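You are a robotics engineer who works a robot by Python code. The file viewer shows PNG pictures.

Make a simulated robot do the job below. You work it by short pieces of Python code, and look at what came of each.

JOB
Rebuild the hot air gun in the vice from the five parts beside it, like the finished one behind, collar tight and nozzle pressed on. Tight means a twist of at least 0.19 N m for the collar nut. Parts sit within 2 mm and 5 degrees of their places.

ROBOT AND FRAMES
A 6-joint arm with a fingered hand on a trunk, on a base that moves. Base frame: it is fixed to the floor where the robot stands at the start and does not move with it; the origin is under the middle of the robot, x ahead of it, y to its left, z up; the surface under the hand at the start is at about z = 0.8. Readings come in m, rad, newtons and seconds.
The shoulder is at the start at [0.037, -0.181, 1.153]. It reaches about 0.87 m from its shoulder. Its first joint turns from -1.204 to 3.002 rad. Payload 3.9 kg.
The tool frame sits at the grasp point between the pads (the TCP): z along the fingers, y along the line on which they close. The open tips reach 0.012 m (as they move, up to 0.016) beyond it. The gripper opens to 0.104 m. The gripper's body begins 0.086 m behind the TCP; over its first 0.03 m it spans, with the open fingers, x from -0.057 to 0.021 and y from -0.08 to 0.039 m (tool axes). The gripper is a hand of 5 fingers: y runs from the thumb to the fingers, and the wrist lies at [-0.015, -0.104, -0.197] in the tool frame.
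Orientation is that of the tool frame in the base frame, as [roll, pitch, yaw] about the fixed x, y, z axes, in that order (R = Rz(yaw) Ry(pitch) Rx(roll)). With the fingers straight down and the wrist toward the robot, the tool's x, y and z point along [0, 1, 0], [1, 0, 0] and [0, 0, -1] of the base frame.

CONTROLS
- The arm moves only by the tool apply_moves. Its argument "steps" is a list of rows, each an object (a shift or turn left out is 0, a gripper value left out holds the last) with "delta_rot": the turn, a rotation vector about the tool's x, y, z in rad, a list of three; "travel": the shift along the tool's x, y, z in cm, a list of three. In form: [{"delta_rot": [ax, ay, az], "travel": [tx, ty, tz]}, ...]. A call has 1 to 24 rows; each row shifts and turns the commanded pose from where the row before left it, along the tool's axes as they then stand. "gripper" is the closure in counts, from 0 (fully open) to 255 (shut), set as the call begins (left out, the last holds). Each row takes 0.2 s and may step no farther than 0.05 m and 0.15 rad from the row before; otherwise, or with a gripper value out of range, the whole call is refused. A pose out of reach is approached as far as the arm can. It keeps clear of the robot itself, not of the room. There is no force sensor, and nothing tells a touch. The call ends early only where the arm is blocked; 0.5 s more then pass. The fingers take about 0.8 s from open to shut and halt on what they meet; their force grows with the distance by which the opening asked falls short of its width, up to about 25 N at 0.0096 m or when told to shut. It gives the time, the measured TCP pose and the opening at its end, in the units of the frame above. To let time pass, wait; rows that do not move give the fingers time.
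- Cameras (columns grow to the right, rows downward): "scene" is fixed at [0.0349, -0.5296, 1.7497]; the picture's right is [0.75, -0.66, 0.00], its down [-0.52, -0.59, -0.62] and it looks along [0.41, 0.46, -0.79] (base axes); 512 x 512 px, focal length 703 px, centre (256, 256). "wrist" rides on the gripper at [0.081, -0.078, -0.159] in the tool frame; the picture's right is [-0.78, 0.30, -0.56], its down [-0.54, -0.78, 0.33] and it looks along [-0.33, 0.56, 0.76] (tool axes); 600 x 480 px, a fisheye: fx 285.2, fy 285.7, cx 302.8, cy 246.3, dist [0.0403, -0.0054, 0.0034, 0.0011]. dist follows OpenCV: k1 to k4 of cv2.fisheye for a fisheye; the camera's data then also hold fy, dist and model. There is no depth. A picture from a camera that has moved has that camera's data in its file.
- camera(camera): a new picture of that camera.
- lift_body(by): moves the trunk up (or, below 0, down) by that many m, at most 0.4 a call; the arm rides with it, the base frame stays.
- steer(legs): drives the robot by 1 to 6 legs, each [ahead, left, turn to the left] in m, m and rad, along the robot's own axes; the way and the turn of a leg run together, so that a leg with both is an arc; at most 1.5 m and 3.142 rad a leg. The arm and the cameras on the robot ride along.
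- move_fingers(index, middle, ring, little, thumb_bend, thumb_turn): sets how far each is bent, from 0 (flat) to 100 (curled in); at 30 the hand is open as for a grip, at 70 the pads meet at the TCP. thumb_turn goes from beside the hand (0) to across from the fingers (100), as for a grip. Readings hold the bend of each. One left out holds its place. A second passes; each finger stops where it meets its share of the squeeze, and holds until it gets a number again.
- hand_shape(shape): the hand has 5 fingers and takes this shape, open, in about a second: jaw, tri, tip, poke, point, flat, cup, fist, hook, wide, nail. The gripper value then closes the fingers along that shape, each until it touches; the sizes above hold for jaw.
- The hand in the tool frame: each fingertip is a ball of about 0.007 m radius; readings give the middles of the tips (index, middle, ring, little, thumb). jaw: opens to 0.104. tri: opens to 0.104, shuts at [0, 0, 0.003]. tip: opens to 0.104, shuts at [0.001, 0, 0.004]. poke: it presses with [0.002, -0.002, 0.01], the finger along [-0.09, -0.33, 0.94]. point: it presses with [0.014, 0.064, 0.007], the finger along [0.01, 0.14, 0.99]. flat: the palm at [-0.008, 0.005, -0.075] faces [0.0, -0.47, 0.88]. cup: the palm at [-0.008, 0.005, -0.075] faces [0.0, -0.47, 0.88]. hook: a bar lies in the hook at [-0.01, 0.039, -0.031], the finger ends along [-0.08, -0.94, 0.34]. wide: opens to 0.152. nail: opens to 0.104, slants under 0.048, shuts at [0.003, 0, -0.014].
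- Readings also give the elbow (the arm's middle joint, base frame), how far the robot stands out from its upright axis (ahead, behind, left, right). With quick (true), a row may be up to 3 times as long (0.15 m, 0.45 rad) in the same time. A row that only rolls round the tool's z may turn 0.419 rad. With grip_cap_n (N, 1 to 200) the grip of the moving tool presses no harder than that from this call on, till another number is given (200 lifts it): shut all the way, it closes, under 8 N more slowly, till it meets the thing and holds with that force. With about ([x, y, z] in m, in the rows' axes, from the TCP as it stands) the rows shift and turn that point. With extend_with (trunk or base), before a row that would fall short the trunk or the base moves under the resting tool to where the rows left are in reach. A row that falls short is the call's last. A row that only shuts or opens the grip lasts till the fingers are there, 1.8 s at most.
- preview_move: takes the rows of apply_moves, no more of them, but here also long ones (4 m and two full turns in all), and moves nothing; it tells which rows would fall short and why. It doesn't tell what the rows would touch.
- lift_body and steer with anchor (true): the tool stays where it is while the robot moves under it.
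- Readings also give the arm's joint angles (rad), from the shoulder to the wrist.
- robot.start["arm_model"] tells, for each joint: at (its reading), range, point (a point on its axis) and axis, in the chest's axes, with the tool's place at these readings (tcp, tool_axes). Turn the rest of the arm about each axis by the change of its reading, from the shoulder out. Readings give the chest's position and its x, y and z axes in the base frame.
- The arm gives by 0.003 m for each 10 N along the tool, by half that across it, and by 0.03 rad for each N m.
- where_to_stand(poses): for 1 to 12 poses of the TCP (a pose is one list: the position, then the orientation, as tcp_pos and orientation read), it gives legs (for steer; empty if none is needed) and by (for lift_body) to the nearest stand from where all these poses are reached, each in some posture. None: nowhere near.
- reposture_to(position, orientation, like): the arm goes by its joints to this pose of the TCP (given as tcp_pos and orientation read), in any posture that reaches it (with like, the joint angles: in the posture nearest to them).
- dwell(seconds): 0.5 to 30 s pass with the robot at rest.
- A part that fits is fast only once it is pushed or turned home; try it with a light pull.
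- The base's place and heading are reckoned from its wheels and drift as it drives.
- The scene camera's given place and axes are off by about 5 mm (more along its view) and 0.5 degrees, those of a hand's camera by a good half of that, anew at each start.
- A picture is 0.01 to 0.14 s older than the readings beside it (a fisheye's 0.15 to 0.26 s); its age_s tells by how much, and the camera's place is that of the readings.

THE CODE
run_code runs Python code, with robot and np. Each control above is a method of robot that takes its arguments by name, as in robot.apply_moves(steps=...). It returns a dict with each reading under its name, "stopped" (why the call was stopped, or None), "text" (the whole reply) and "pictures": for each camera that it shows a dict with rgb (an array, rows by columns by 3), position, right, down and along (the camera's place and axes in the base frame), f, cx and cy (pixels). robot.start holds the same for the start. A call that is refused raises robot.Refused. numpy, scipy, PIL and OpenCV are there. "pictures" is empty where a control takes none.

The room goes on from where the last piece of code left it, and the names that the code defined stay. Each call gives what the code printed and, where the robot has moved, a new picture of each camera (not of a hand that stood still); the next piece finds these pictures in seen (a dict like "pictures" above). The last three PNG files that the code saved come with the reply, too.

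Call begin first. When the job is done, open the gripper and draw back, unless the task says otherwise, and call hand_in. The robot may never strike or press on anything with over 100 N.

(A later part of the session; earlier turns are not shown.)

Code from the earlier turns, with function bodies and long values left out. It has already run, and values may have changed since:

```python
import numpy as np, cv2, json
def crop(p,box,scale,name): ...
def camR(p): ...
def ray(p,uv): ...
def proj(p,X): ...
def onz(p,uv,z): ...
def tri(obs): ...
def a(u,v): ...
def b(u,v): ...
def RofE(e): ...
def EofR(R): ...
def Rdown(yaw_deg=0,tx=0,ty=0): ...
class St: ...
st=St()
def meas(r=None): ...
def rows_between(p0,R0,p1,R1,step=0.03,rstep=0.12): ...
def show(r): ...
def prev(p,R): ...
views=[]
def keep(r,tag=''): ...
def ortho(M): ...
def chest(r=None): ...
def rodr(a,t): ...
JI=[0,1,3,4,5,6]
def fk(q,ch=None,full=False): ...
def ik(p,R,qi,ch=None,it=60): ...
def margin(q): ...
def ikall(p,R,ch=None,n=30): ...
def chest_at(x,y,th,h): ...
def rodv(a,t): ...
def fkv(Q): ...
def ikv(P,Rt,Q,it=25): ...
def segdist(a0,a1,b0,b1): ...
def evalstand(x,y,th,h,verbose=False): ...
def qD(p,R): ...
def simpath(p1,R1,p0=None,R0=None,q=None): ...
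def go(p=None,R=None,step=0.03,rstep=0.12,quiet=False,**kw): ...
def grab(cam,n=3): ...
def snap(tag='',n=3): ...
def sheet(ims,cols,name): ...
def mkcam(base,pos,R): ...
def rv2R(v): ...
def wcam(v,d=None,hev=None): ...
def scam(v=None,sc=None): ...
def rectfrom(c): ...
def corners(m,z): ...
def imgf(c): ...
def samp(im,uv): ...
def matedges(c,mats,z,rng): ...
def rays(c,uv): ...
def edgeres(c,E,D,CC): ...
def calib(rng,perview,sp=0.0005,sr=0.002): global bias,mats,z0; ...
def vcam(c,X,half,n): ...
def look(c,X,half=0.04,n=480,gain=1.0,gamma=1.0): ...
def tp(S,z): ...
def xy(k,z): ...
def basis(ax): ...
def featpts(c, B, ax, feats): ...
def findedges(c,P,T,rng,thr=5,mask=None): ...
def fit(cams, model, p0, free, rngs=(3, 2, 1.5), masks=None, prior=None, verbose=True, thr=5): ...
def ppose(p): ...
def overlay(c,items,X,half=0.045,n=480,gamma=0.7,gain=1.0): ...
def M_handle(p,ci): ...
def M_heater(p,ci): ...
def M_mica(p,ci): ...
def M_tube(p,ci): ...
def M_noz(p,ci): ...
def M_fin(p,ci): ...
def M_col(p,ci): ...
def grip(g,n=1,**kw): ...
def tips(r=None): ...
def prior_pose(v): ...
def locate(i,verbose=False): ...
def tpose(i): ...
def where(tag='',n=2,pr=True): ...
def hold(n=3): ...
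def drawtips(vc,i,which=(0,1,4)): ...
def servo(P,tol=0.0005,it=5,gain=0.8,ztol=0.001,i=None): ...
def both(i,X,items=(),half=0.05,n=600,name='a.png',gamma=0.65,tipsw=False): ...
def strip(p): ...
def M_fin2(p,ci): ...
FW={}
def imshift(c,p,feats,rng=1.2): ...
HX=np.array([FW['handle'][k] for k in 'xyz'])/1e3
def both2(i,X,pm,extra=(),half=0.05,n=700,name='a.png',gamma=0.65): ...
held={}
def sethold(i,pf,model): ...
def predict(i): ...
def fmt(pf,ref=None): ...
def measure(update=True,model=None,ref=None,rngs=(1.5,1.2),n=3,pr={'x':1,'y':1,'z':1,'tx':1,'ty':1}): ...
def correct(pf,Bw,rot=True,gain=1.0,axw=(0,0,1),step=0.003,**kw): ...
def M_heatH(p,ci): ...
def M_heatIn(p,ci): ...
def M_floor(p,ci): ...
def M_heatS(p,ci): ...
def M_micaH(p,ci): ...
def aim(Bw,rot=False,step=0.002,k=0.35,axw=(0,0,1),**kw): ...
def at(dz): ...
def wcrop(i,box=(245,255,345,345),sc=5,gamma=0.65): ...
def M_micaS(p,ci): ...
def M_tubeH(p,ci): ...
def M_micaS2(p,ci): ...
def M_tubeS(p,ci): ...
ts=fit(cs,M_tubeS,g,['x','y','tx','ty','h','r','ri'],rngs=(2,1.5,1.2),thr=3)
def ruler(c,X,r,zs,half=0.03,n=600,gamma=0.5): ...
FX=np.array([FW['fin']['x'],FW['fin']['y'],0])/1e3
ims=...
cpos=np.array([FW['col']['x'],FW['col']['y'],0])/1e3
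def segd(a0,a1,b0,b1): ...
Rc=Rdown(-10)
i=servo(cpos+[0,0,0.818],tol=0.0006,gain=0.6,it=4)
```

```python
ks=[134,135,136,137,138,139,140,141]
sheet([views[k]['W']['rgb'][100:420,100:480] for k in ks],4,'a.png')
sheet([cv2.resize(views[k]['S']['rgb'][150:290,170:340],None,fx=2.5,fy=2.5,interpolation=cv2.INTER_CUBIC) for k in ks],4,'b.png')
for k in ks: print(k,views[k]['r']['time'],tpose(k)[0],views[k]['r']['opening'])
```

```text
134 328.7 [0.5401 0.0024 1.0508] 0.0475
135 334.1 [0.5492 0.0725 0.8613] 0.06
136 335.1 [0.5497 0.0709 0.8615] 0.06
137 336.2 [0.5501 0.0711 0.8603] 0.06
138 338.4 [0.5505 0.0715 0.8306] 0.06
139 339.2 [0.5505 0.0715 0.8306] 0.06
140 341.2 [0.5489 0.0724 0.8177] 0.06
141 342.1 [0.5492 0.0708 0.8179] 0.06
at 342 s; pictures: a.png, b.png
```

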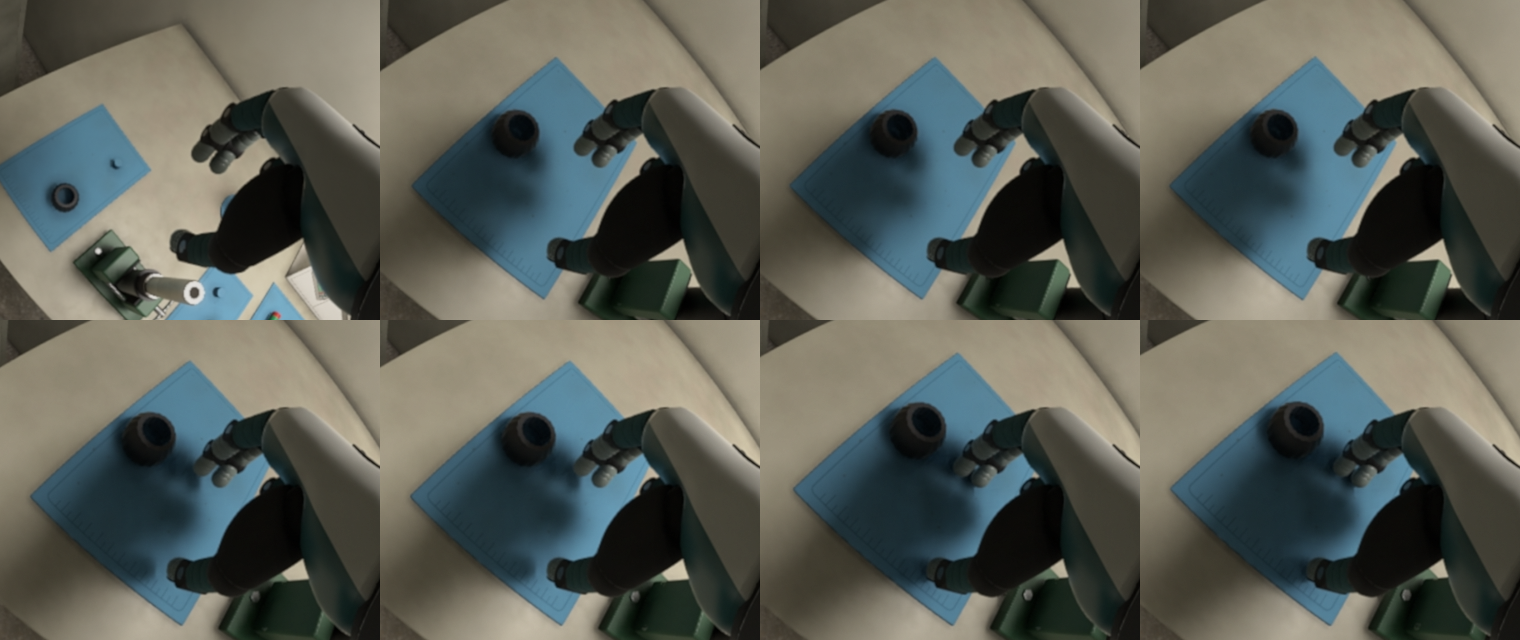

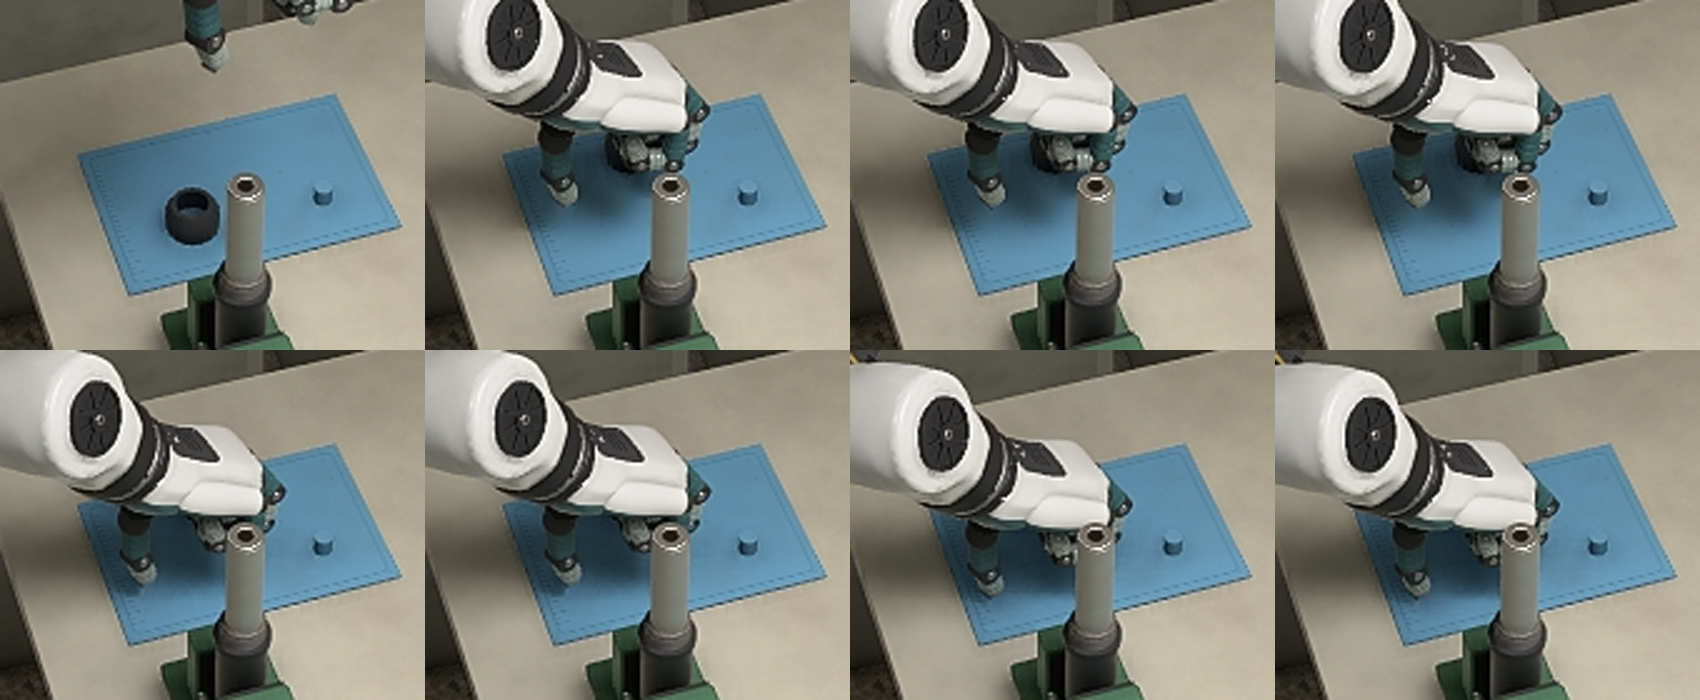

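```python
X=onz(wcam(views[141]),(257,209),0.812); print(X)
go(st.p+[0,0,0.07],step=0.01); i1=where(n=3)
go([0.59,0.06,0.95],Rdown(-10),step=0.015); i2=where(n=3)
g=dict(FW['col'],x=X[0]*1e3,y=X[1]*1e3)
cs=[wcam(views[k]) for k in (137,141,i1,i2)]
c2=fit(cs,M_col,g,['x','y'],rngs=(5,3,2,1.5),thr=3)
c3=fit(cs+[scam(views[i2])],M_col,strip(c2),['x','y','z'],rngs=(1.5,1.5),thr=3)
sheet([overlay(c,[(c2,M_col(c2,0))],np.r_[X[:2],0.812],0.035,360,gamma=0.5) for c in cs+[scam(views[i2])]],5,'a.png')
ts2=fit([scam(views[i2])],M_tubeS,strip(ts),['x','y'],rngs=(1.5,1.2),thr=3,prior={'x':1,'y':1})
cpos=np.array([c2['x'],c2['y'],0])/1e3
for yaw in (-20,-10,0,10,20,30,40):
    P=cpos+[0,0,0.8185]; q,mm,em,j=simpath(P,Rdown(yaw)); p,R,pts,axs=fk(q,full=True)
    print(yaw,np.round(q[JI],2),round(mm,2),round(em,4),round(j,2),'fore',round(segd(pts[2],pts[4],at(-50),at(80)),3),'wr',round(segd(pts[4],pts[5],at(-50),at(80)),3))
```

```text
[0.5992 0.1142 0.812 ]
t 343.9 p [0.5486 0.0721 0.8888] err_mm [-0.4594  2.7361  2.6655] rot_err [0.0021 0.0063 0.0017] open 0.06 stop None
view 142 true [549.95  70.36 888.2 ] -cmd [0.9  1.   2.06] rot [ 3.   4.5 -0.1] q [ 0.476 -0.147  1.19  -0.421 -1.094  0.494] ch [-0.0998, 0.134, 1.3465]
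t 345.9 p [0.5891 0.0626 0.9522] err_mm [-0.9  2.6  2.2] rot_err [0.0021 0.0063 0.0017] open 0.06 stop None
view 143 true [588.73  61.72 951.99] -cmd [-1.27  1.72  1.99] rot [ 0.7  5.6 -1.7] q [ 0.627 -0.112  1.164 -0.36  -1.208  0.447] ch [-0.0994, 0.1339, 1.3465]
x=599.04(0.06) y=114.75(0.06) | [(23, 0.26), (21, 0.45), (24, 0.21), (24, 0.26)]
x=599.31(0.10) y=114.66(0.06) z=799.48(0.20) | [(23, 0.26), (19, 0.52), (24, 0.19), (24, 0.21), (24, 0.16)]
x=486.79(0.11) y=-48.94(0.11) | [(54, 0.13)]
-20 [ 0.94 -0.15  0.01 -0.89 -0.6   1.32] -0.02 0.006 0.38 fore 0.182 wr 0.177
-10 [ 0.82 -0.14  0.3  -0.66 -0.62  0.91] 0.26 0.0 0.21 fore 0.165 wr 0.165
0 [ 0.77 -0.13  0.42 -0.44 -0.61  0.56] 0.27 0.0 0.16 fore 0.148 wr 0.149
10 [ 0.77 -0.1   0.48 -0.21 -0.61  0.22] 0.3 0.0 0.15 fore 0.131 wr 0.132
20 [ 0.79 -0.08  0.49  0.02 -0.64 -0.12] 0.3 0.0 0.16 fore 0.115 wr 0.116
30 [ 0.86 -0.05  0.4   0.24 -0.65 -0.44] 0.31 0.0 0.23 fore 0.101 wr 0.104
40 [ 0.9  -0.01  0.35  0.42 -0.71 -0.72] 0.31 0.0174 0.19 fore 0.09 wr 0.093
at 346 s; pictures: scene, wrist, a.png
```

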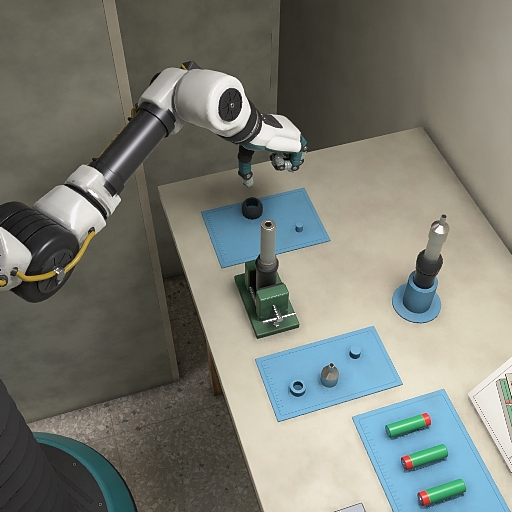

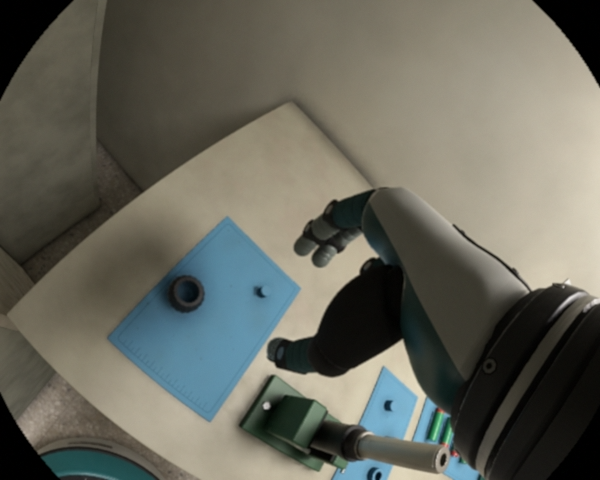

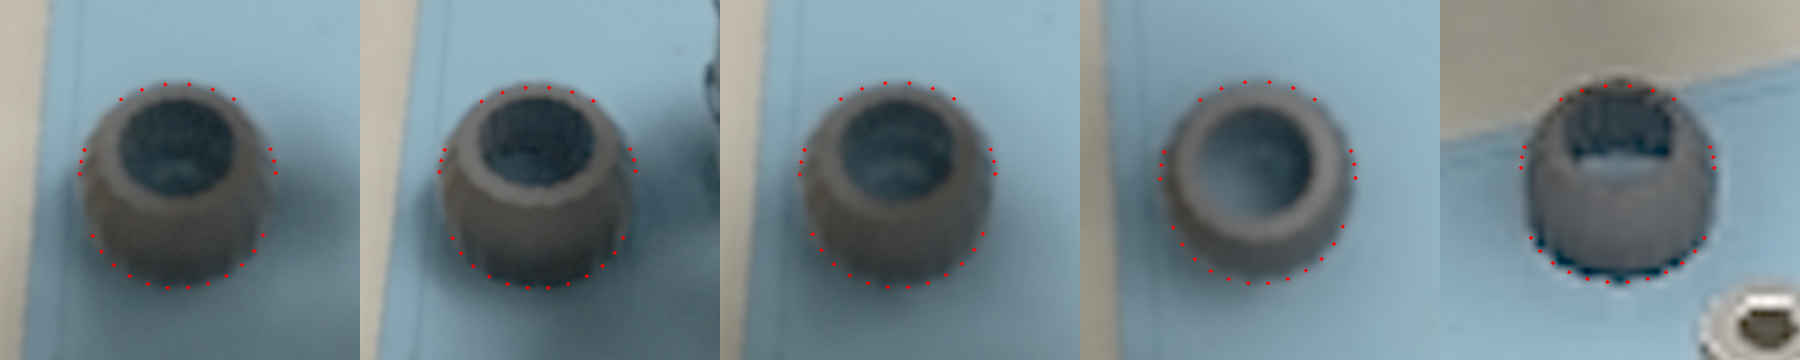

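```python
def M_col2(p,ci): return [('c',p['ri'],p['h'],0,180),('c',p['rt'],p['h'],0,60),('c',p['r'],p['zb'],0,75),('c',p['r2'],p['z2'],85,110)]
g=dict(x=c2['x'],y=c2['y'],z=801,ri=11.5,rt=14,h=24,r=18.1,zb=1,r2=18.6,z2=16)
c4=fit(cs,M_col2,g,['x','y','ri','rt','h','r','zb','r2'],rngs=(1.5,1.2,1.2),thr=2)
sheet([overlay(c,[(c4,M_col2(c4,0))],cpos+[0,0,0.812],0.03,400,gamma=0.5) for c in cs],4,'b.png')
Rc=Rdown(10)
go(cpos+[0,0,0.94],Rc,step=0.015); go(cpos+[0,0,0.86],step=0.012); i=servo(cpos+[0,0,0.86],tol=0.0012,it=3,gain=0.6,ztol=0.003)
c5=fit([wcam(views[i])],M_col2,strip(c4),['x','y'],rngs=(2,1.5),thr=2)
both(i,cpos+[0,0,0.825],[(c4,M_col2(c4,0))],tipsw=True,half=0.06,n=600,gamma=0.55);
```

```text
x=599.62(0.09) y=114.55(0.05) ri=11.08(0.03) rt=14.97(0.06) h=22.73(0.15) r=17.98(0.19) zb=-0.76(0.45) r2=18.46(0.07) | [(52, 0.1), (56, 0.18), (52, 0.14), (57, 0.09)]
t 347.6 p [0.5991 0.1179 0.9419] err_mm [0.055  3.1463 1.9   ] rot_err [0.0004 0.0037 0.0007] open 0.06 stop None
t 349.4 p [0.5999 0.1182 0.8625] err_mm [0.855  3.4463 2.5   ] rot_err [ 0.0023  0.0041 -0.0003] open 0.06 stop None
  servo 144 err [-0.48 -1.44 -1.23]
  servo 145 err [-0.36 -1.36 -0.64]
  servo 146 err [-0.18  0.95 -0.73]
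x=599.44(0.05) y=114.58(0.05) | [(58, 0.11)]
at 352 s; pictures: scene, wrist, b.png, a.png
```

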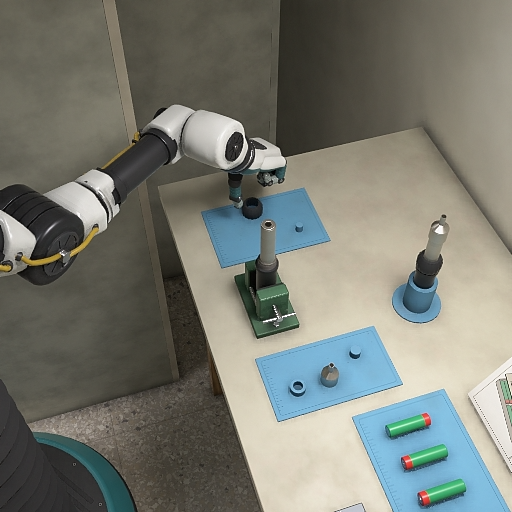

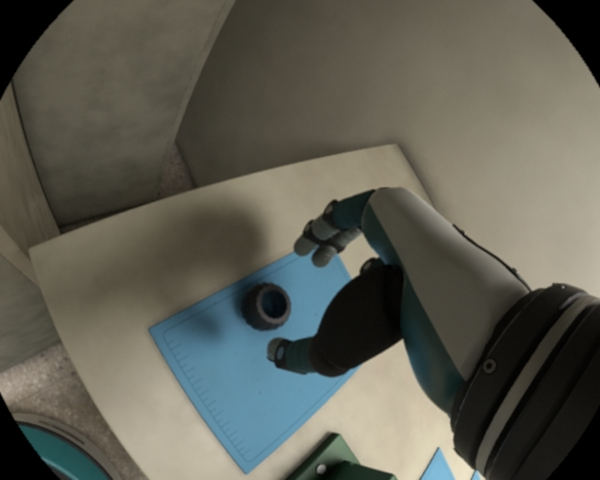

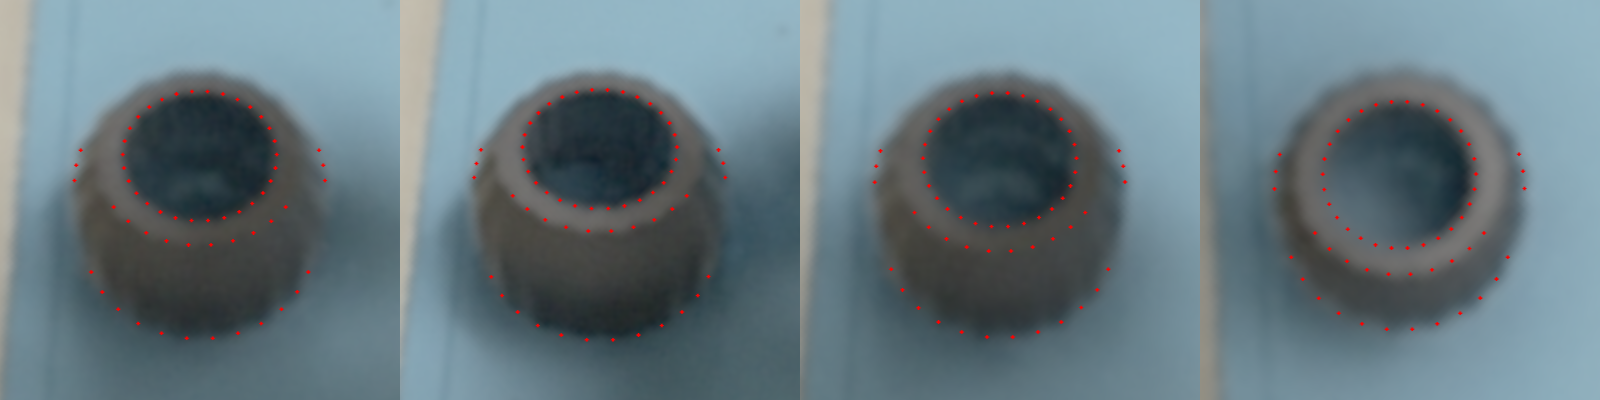

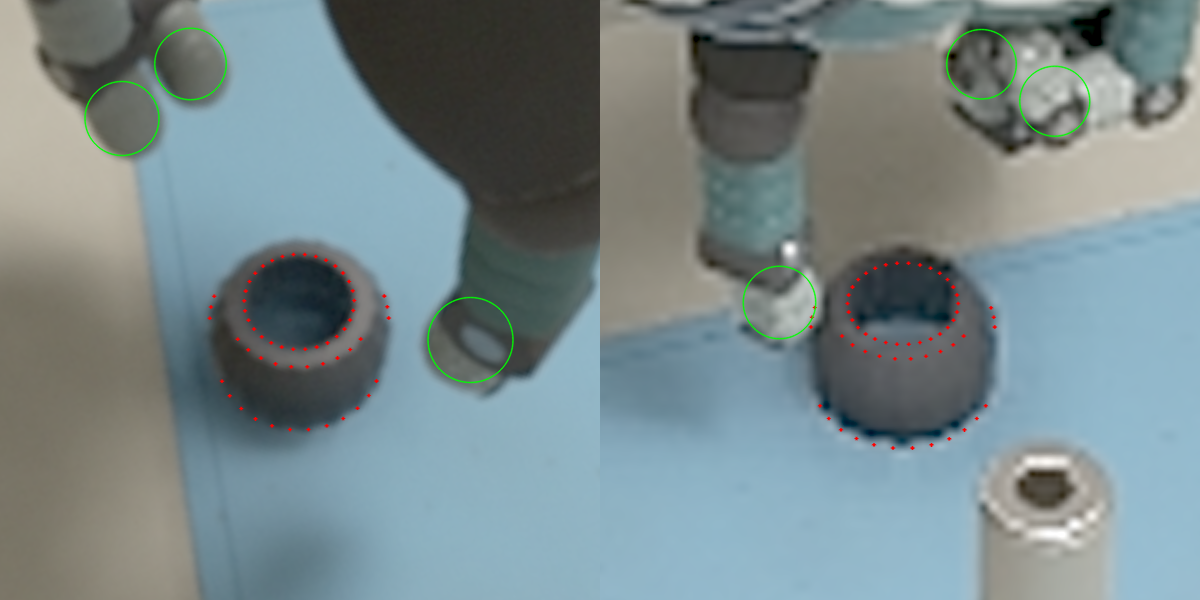

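```python
cpos=np.array([599.3,114.6,0])/1e3
go(st.p+[0,0,-0.030],step=0.005); i=servo(cpos+[0,0,0.830],tol=0.001,it=2,gain=0.6)
go(st.p+[0,0,-0.0125],step=0.002); i=servo(cpos+[0,0,0.8175],tol=0.0006,gain=0.6,it=4); print(tips()[[0,1,4]],st.last['joint angles'])
c5=fit([wcam(views[i])],M_col2,strip(c4),['x','y'],rngs=(2,1.5),thr=2)
both(i,cpos+[0,0,0.812],[(c4,M_col2(c4,0))],tipsw=True,half=0.05,n=600,gamma=0.55);
```

```text
t 353.4 p [0.598  0.1163 0.8312] err_mm [-0.5454  3.2273  2.3249] rot_err [ 0.0004  0.0037 -0.0003] open 0.06 stop None
  servo 147 err [-0.   -0.62  0.46]
t 355.8 p [0.6009 0.114  0.8185] err_mm [2.3546 0.9273 2.1249] rot_err [ 0.0023  0.0041 -0.0003] open 0.06 stop None
  servo 148 err [-1.48  0.32 -0.56]
  servo 149 err [-0.73 -0.32 -1.28]
  servo 150 err [0.03 0.03 0.19]
[[ 10.1  37.3   3.9]
 [ -7.7  38.3   3.8]
 [ -0.1 -38.3   3.3]] [0.764, -0.11, 0.0, 0.489, -0.225, -0.621, 0.223]
x=599.92(0.06) y=114.88(0.08) | [(43, 0.34)]
at 358 s; pictures: scene, wrist, a.png
```

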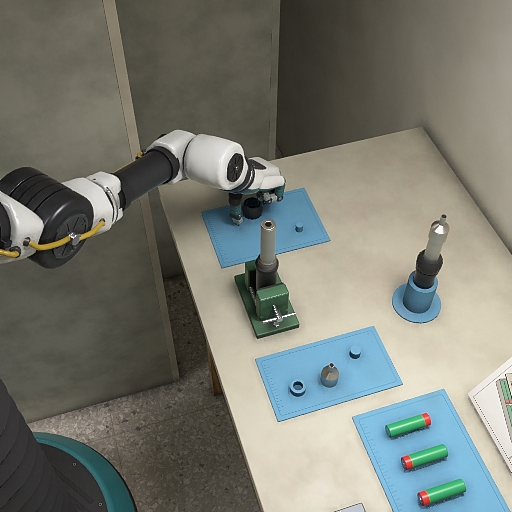

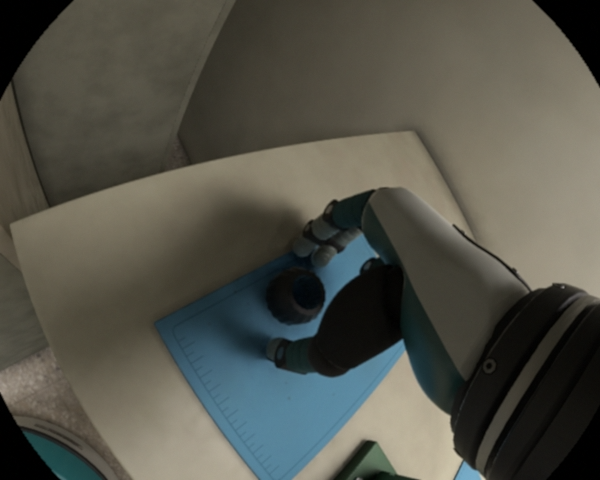

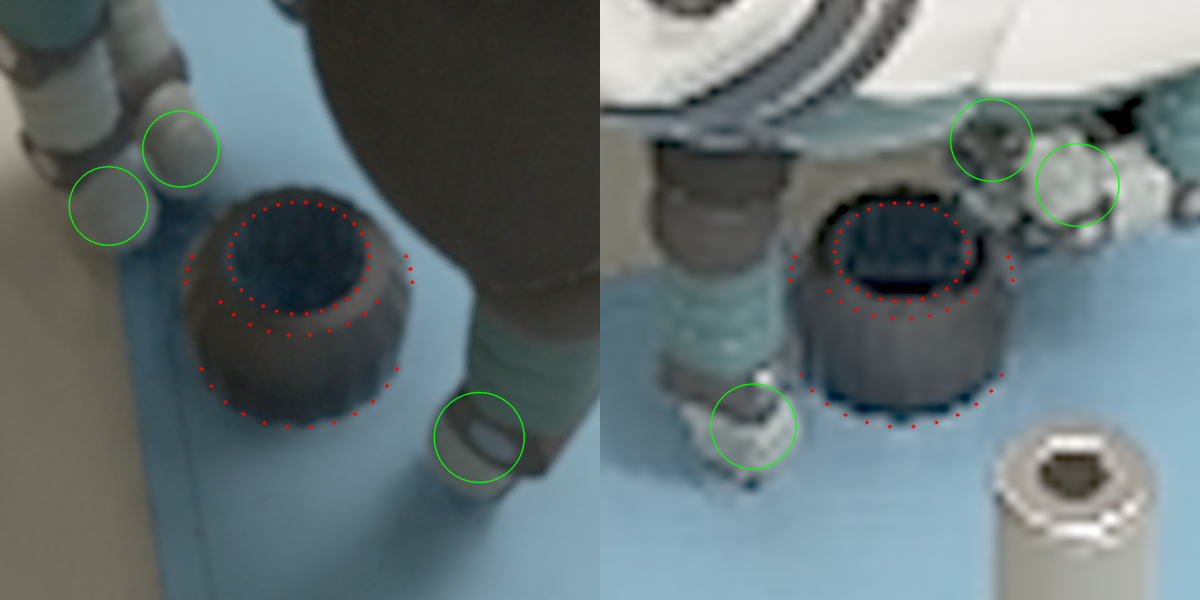

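```python
iC0=i
r=grip(140); print(r['opening'],tips()[[0,1,4]].ravel())
r=grip(255,grip_cap_n=6); print(r['opening'],r['bend'],tips()[[0,1,4]].ravel()); r=grip(255,n=2,grip_cap_n=10); i=where()
ims=both(i,cpos+[0,0,0.812],[(c4,M_col2(c4,0))],n=500,name=None,half=0.045,gamma=0.55)
go(st.p+[0,0,0.03],step=0.005); i=where(); print(st.last['opening'],tips()[[0,1,4]].ravel())
c6=dict(c4,z=c4['z']+(tpose(i)[0][2]-tpose(i-1)[0][2])*1e3)
ims+=both(i,cpos+[0,0,0.842],[(c6,M_col2(c6,0))],n=500,name=None,half=0.045,gamma=0.55); sheet(ims,2,'a.png')
```

```text
0.0465 [  9.6  30.1   3.5  -7.2  30.    3.7  -0.2 -30.6   2.6]
0.0325 [58.0, 58.0, 96.0, 98.0, 57.0, 100.0] [  9.4  22.8   3.7  -8.2  24.    4.1   0.7 -25.    3.1]
view 151 true [599.3  115.15 817.61] -cmd [2.08 2.07 2.34] rot [-1.1  3.9 -0.5] q [ 0.764 -0.11   0.489 -0.225 -0.621  0.223] ch [-0.1001, 0.1336, 1.347]
t 363.7 p [0.5986 0.1144 0.8479] err_mm [1.3806 1.3254 2.6278] rot_err [ 0.0004  0.0037 -0.0003] open 0.0309 stop None
view 152 true [598.42 113.35 847.19] -cmd [1.2  0.28 1.91] rot [0.6 1.3 0.5] q [ 0.7   -0.117  0.721 -0.195 -0.787  0.171] ch [-0.1001, 0.1336, 1.347]
0.0304 [  9.4  20.9   3.6  -9.1  21.8   3.9   1.2 -23.9   3.4]
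at 364 s; pictures: scene, wrist, a.png
```

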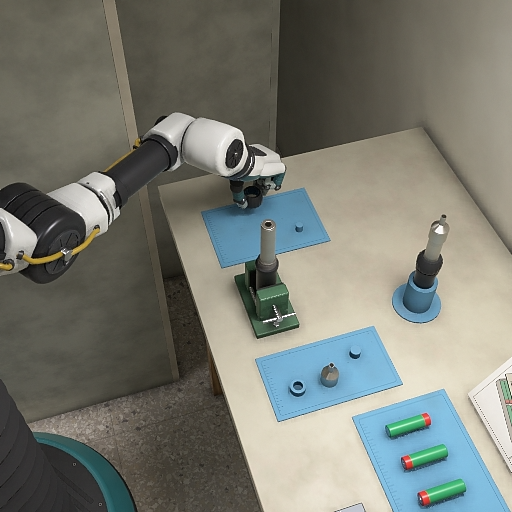

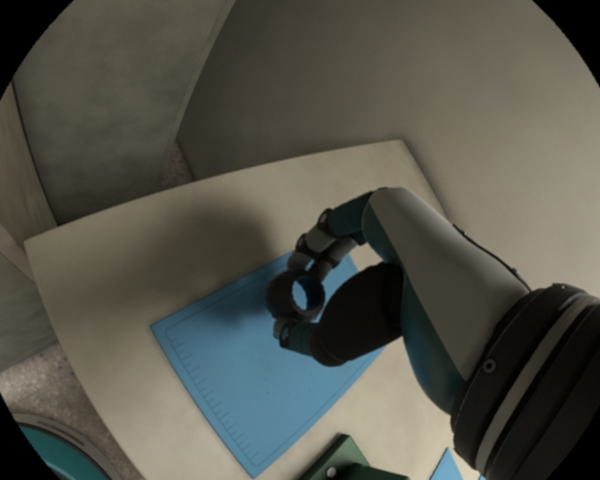

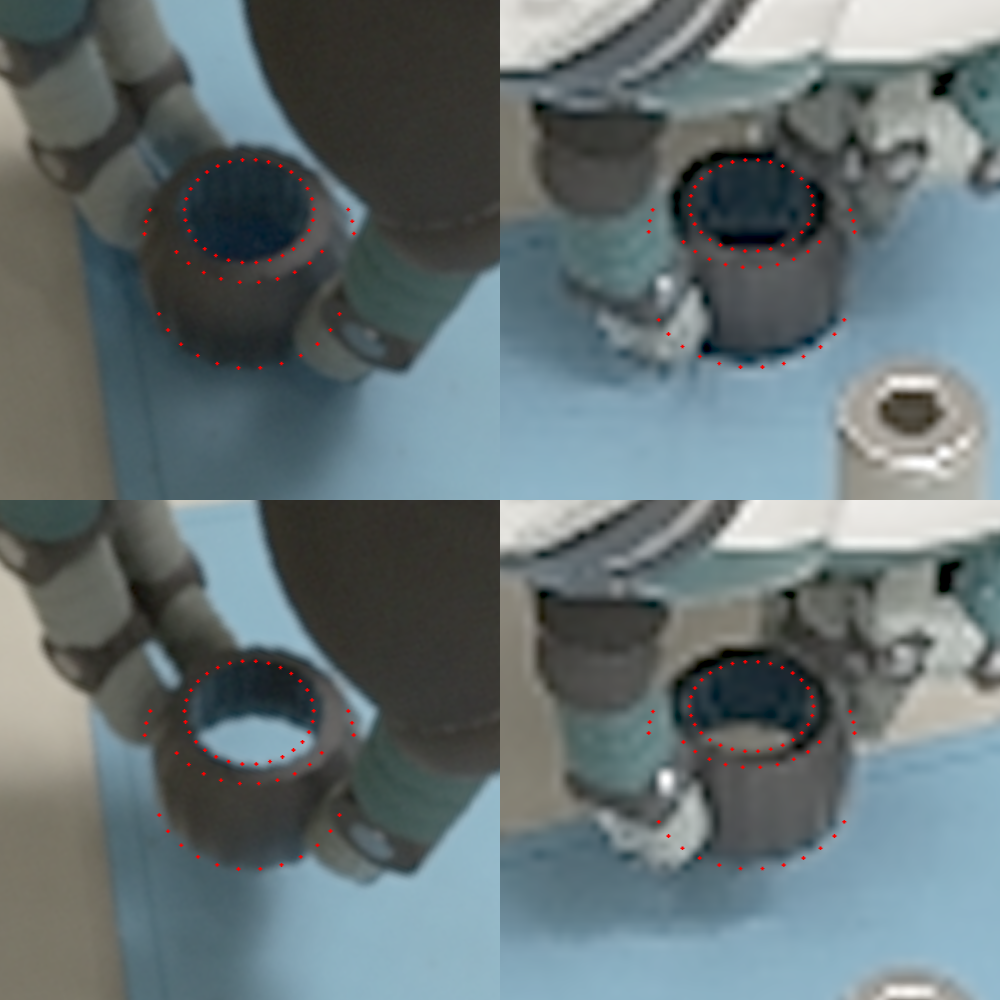

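```python
go([0.59,0.10,0.92],step=0.015); go([0.56,0.04,1.055],Rdown(0),step=0.02); go([HX[0]+0.012,HX[1]+0.0,1.055],step=0.012); i=where(n=4)
p,R=tpose(i); p0_,R0_=tpose(151); B=p+R@R0_.T@(np.array([599.5,114.6,801])/1e3-p0_)
g=dict(strip(c4),x=B[0]*1e3,y=B[1]*1e3,z=B[2]*1e3,tx=0,ty=0,h=23.5,zb=0.5)
both2(i,B+[0,0,0.01],[(g,M_col2)],half=0.04,n=800,gamma=0.55);
```

```text
t 365.9 p [0.5912 0.1018 0.9246] err_mm [1.2 1.8 4.6] rot_err [ 0.0004  0.0037 -0.0003] open 0.0304 stop None
t 368.2 p [0.5581 0.0438 1.0594] err_mm [-1.9  3.8  4.4] rot_err [0.004  0.0046 0.0012] open 0.0304 stop None
t 370.5 p [ 0.4988 -0.0471  1.0571] err_mm [0.1569 1.1694 2.1   ] rot_err [0.004  0.0046 0.0012] open 0.0304 stop None
view 153 true [ 499.74  -46.35 1056.76] -cmd [1.1  1.92 1.76] rot [5.7 1.  0.4] q [ 0.438  0.194  1.88   0.068 -1.684  0.215] ch [-0.1016, 0.1322, 1.347]
at 371 s; pictures: scene, wrist, a.png
```

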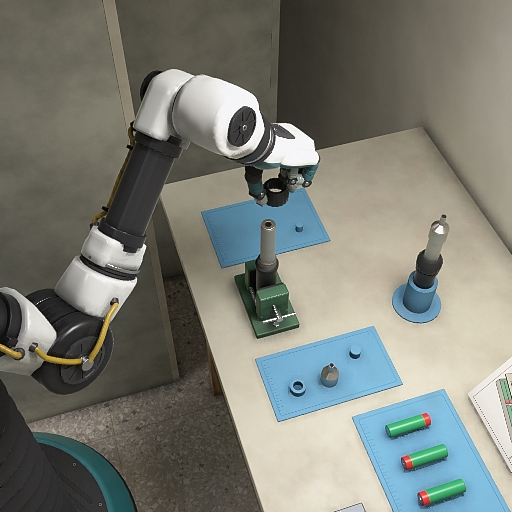

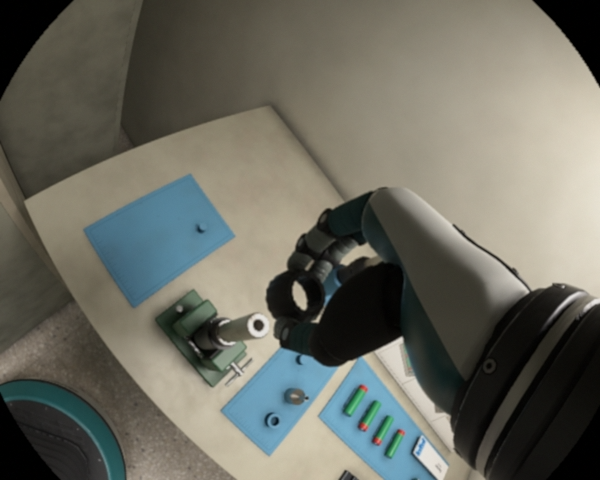

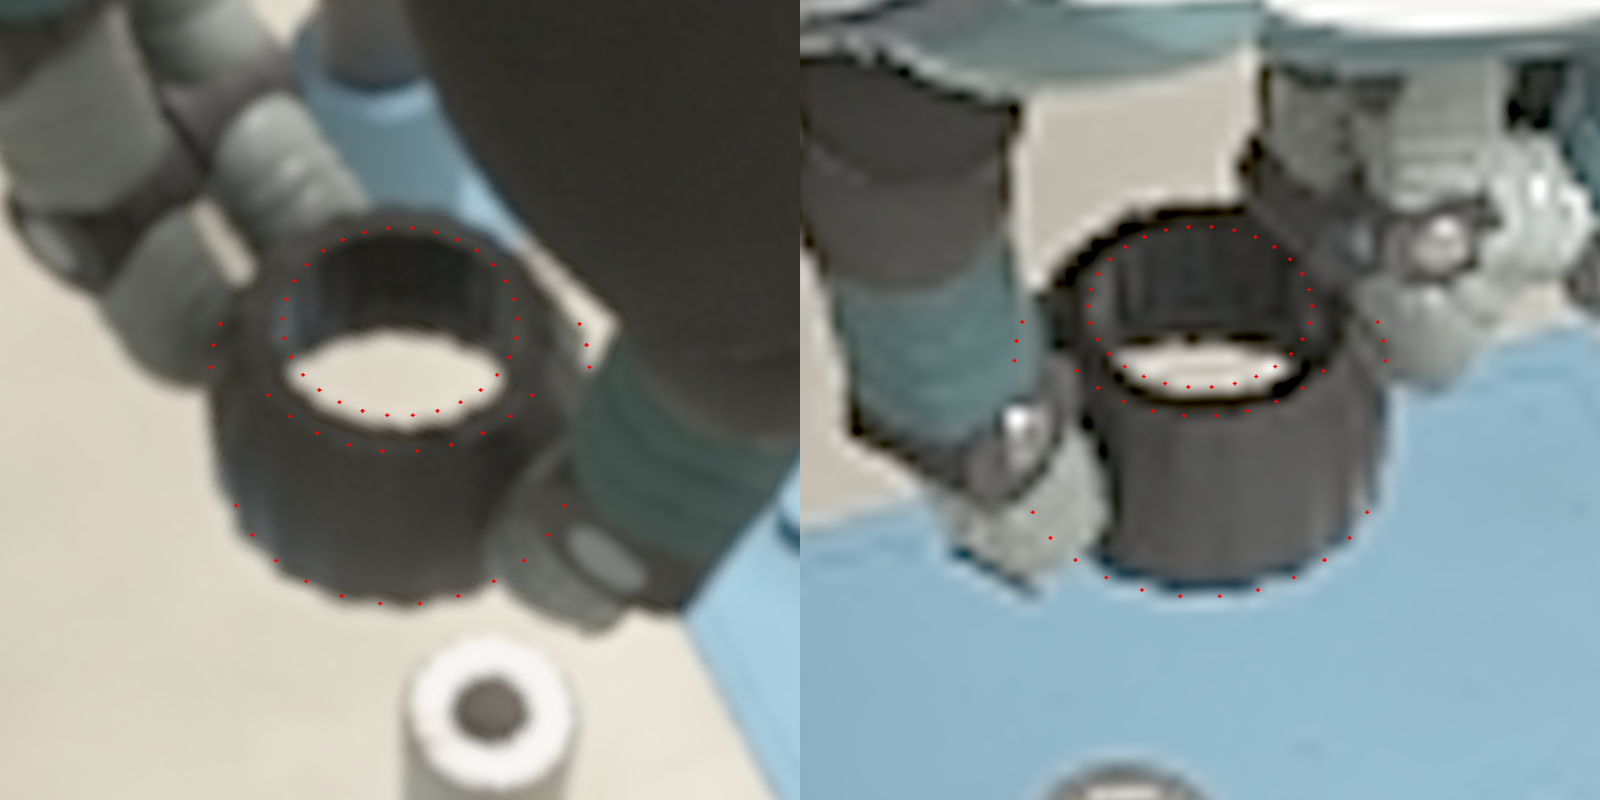

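```python
def M_colH(p,ci):
    f=[('c',p['ri'],p['h'],0,55),('c',p['rb'],0,145,180),('c',p['r'],0,0,30)]
    if ci==0: f+=[('c',p['r'],0,30,80,-1),('s',p['r'],2,p['r'],13,-1),('c',p['rt'],p['h'],155,180),('c',p['ri'],p['h'],110,180)]
    else: f+=[('c',p['r'],0,30,80,1),('s',p['r'],2,p['r'],13,1),('c',p['rt'],p['h'],140,180,-1)]
    return f
g.update(ri=11.8,rb=14.3,r=18.3,rt=14.8,h=23.5,y=g['y']+0.4,x=g['x']-0.2)
cams=[wcam(views[i]),scam(views[i])]
k1=fit(cams,M_colH,g,['x','y','z','tx','ty','ri','rb','r','rt','h'],rngs=(2.5,2,1.5,1.2),thr=2,prior={'h':0.7,'rt':0.5,'r':0.4}); print(fmt(k1))
both2(i,B+[0,0,0.01],[(k1,M_colH)],half=0.03,n=700,gamma=0.55);
sethold(i,k1,M_colH); held['i']=i; print(held['Bt']*1000,held['At'])
```

```text
x=500.04(0.20) y=-46.35(0.08) z=1041.83(0.29) tx=-0.24(0.60) ty=-0.78(0.33) ri=11.44(0.08) rb=14.50(0.25) r=18.93(0.10) rt=14.92(0.16) h=21.01(0.29) | [(50, 0.07), (39, 0.15)]
dx 13.40 dy 1.92 dz 123.97 tx -0.24 ty -0.78
[-0.0832  0.3165 14.9357] [-0.0079 -0.0052 -1.    ]
at 371 s; pictures: a.png
```

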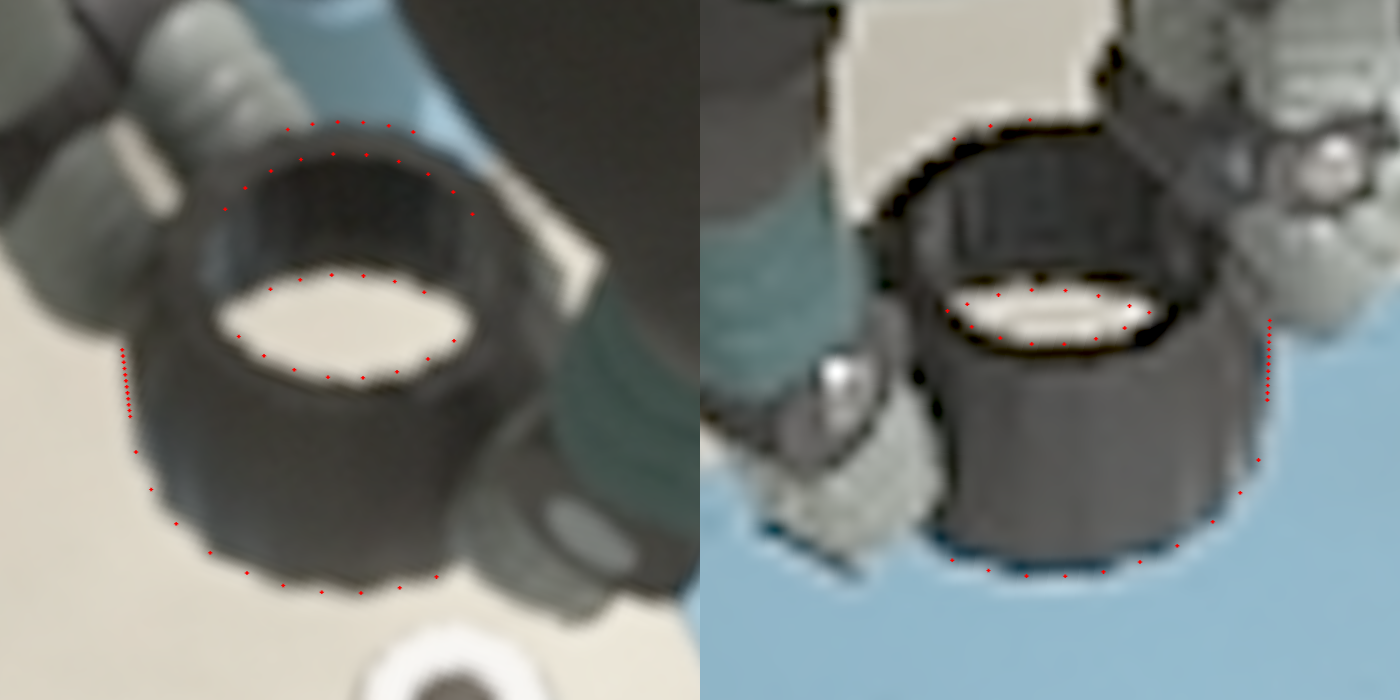

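```python
TOFF=np.array([0.0000,-0.0006,0]); st.bias=np.array([0.0005,0.002,0])
def M_colO(p,ci):
    f=[('c',p['r'],0,0,30)]
    if ci==0: f+=[('c',p['r'],0,30,80,-1),('s',p['r'],2,p['r'],13,-1)]
    else: f+=[('c',p['r'],0,30,80,1),('s',p['r'],2,p['r'],13,1)]
    return f
aim(at(100)+TOFF,step=0.008,k=0); i,pf=measure(update=False,model=M_colO,pr={'x':1,'y':1,'z':1,'tx':.3,'ty':.3})
ims=[]
for dz in (84,74,68,63,58,52):
    aim(at(dz-2)+TOFF,step=0.002 if dz>70 else 0.001); i,pf=measure(update=False,model=M_colO,pr={'x':1,'y':1,'z':1,'tx':.3,'ty':.3})
    ims.append(both2(i,at(70),[(pf,M_colO)],half=0.04,n=300,name=None,gamma=0.55))
    if abs(pf['z']-HX[2]*1e3-dz)>2.2: print('resist'); break
sheet([x[0] for x in ims]+[x[1] for x in ims],len(ims),'a.png')
```

```text
154 pred dx 0.84 dy -0.30 dz 102.57 tx -0.18 ty -0.77 | meas dx -0.09 dy -0.33 dz 102.44 tx -0.26 ty -0.91 | tcp-cmd [1.4 2.3 2.6] open 0.0303
155 pred dx 0.52 dy -1.18 dz 84.53 tx -0.14 ty -0.82 | meas dx -0.47 dy -1.18 dz 84.62 tx -0.24 ty -0.95 | tcp-cmd [1.3 1.5 2.5] open 0.0303
156 pred dx 1.41 dy 0.40 dz 75.45 tx -0.12 ty -0.82 | meas dx 0.40 dy 0.43 dz 75.49 tx -0.18 ty -1.11 | tcp-cmd [2.4 2.9 3.4] open 0.0303
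157 pred dx 0.09 dy -0.52 dz 68.45 tx -0.08 ty -0.82 | meas dx -0.71 dy -1.03 dz 68.31 tx -0.04 ty -0.85 | tcp-cmd [1.6 2.3 2.5] open 0.0295
158 pred dx 0.83 dy -0.37 dz 62.78 tx -0.09 ty -0.83 | meas dx -0.13 dy -0.59 dz 62.73 tx -0.10 ty -0.92 | tcp-cmd [2.3 2.5 1.8] open 0.0295
159 pred dx -1.29 dy -0.95 dz 58.94 tx -0.08 ty -0.81 | meas dx -2.16 dy -0.42 dz 59.03 tx -0.05 ty -0.83 | tcp-cmd [0.5 2.  2.9] open 0.0292
160 pred dx 0.08 dy -1.50 dz 51.95 tx -0.05 ty -0.83 | meas dx -0.95 dy -1.32 dz 52.03 tx -0.09 ty -0.86 | tcp-cmd [1.4 1.3 2. ] open 0.0292
at 386 s; pictures: scene, wrist, a.png
```

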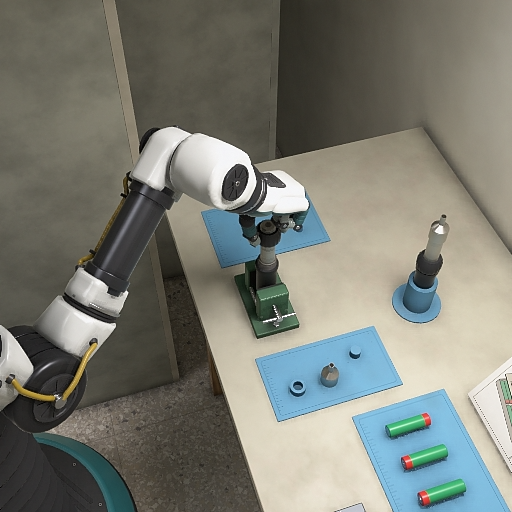

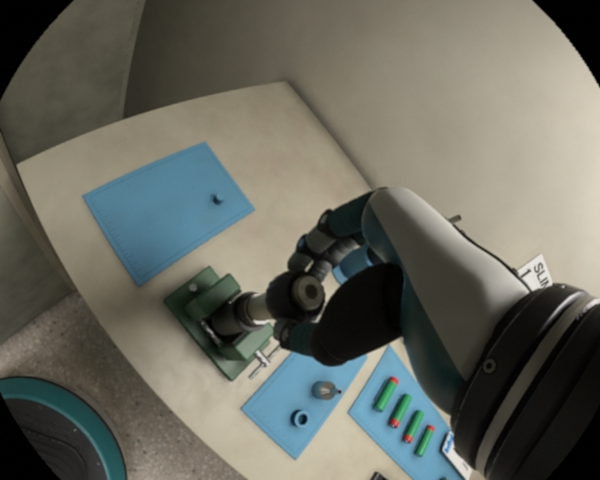

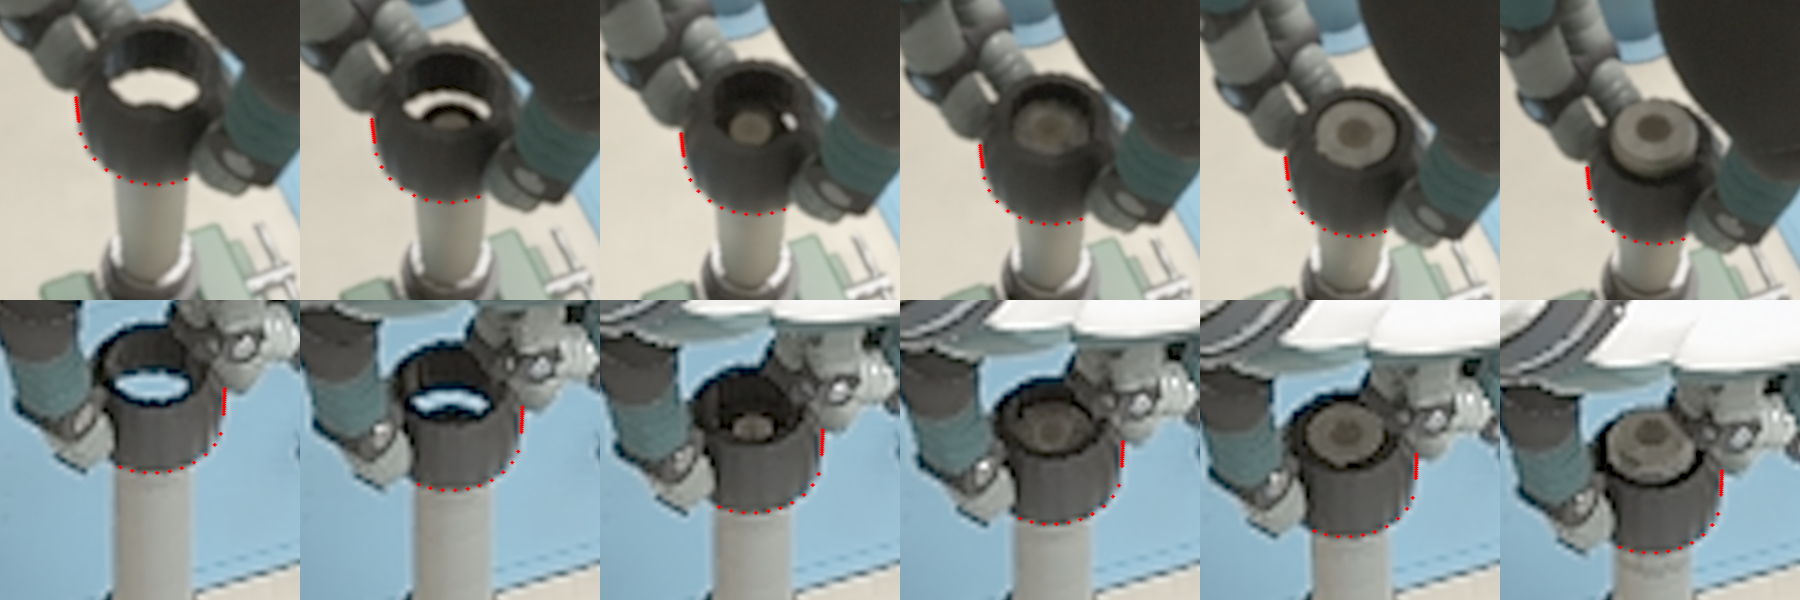

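```python
sethold(i,pf,M_colO); PRC={'x':1,'y':1,'z':1,'tx':.3,'ty':.3}
ims=[]
for dz in (40,28,16,8,4):
    aim(at(dz-2.3)+TOFF*dz/60,step=0.002 if dz>10 else 0.001); i,pf=measure(update=False,pr=PRC)
    ims.append(both2(i,at(35),[(pf,M_colO)],half=0.055,n=360,name=None,gamma=0.55))
    if abs(pf['z']-HX[2]*1e3-dz)>2.2: print('resist'); break
sheet([x[0] for x in ims]+[x[1] for x in ims],len(ims),'a.png')
```

```text
161 pred dx 0.35 dy -1.90 dz 39.95 tx -0.14 ty -0.80 | meas dx 0.60 dy -1.93 dz 39.50 tx -0.09 ty -0.79 | tcp-cmd [1.7 0.4 2.3] open 0.0292
162 pred dx 0.22 dy 0.91 dz 27.68 tx -0.08 ty -0.78 | meas dx 0.19 dy 0.85 dz 27.06 tx -0.03 ty -0.72 | tcp-cmd [1.7 2.6 2. ] open 0.0292
163 pred dx -0.34 dy 0.68 dz 16.12 tx -0.05 ty -0.81 | meas dx -0.28 dy 0.52 dz 15.97 tx 0.04 ty -0.72 | tcp-cmd [1.3 2.7 2.4] open 0.0292
164 pred dx 0.97 dy 0.15 dz 8.39 tx -0.01 ty -0.82 | meas dx 0.85 dy 0.36 dz 7.60 tx 0.02 ty -0.90 | tcp-cmd [2.4 2.3 2.7] open 0.0292
165 pred dx -0.58 dy 1.30 dz 3.95 tx -0.03 ty -0.82 | meas dx -0.58 dy 1.42 dz 2.74 tx -0.05 ty -0.84 | tcp-cmd [1.2 3.5 2.3] open 0.0292
at 397 s; pictures: scene, wrist, a.png
```

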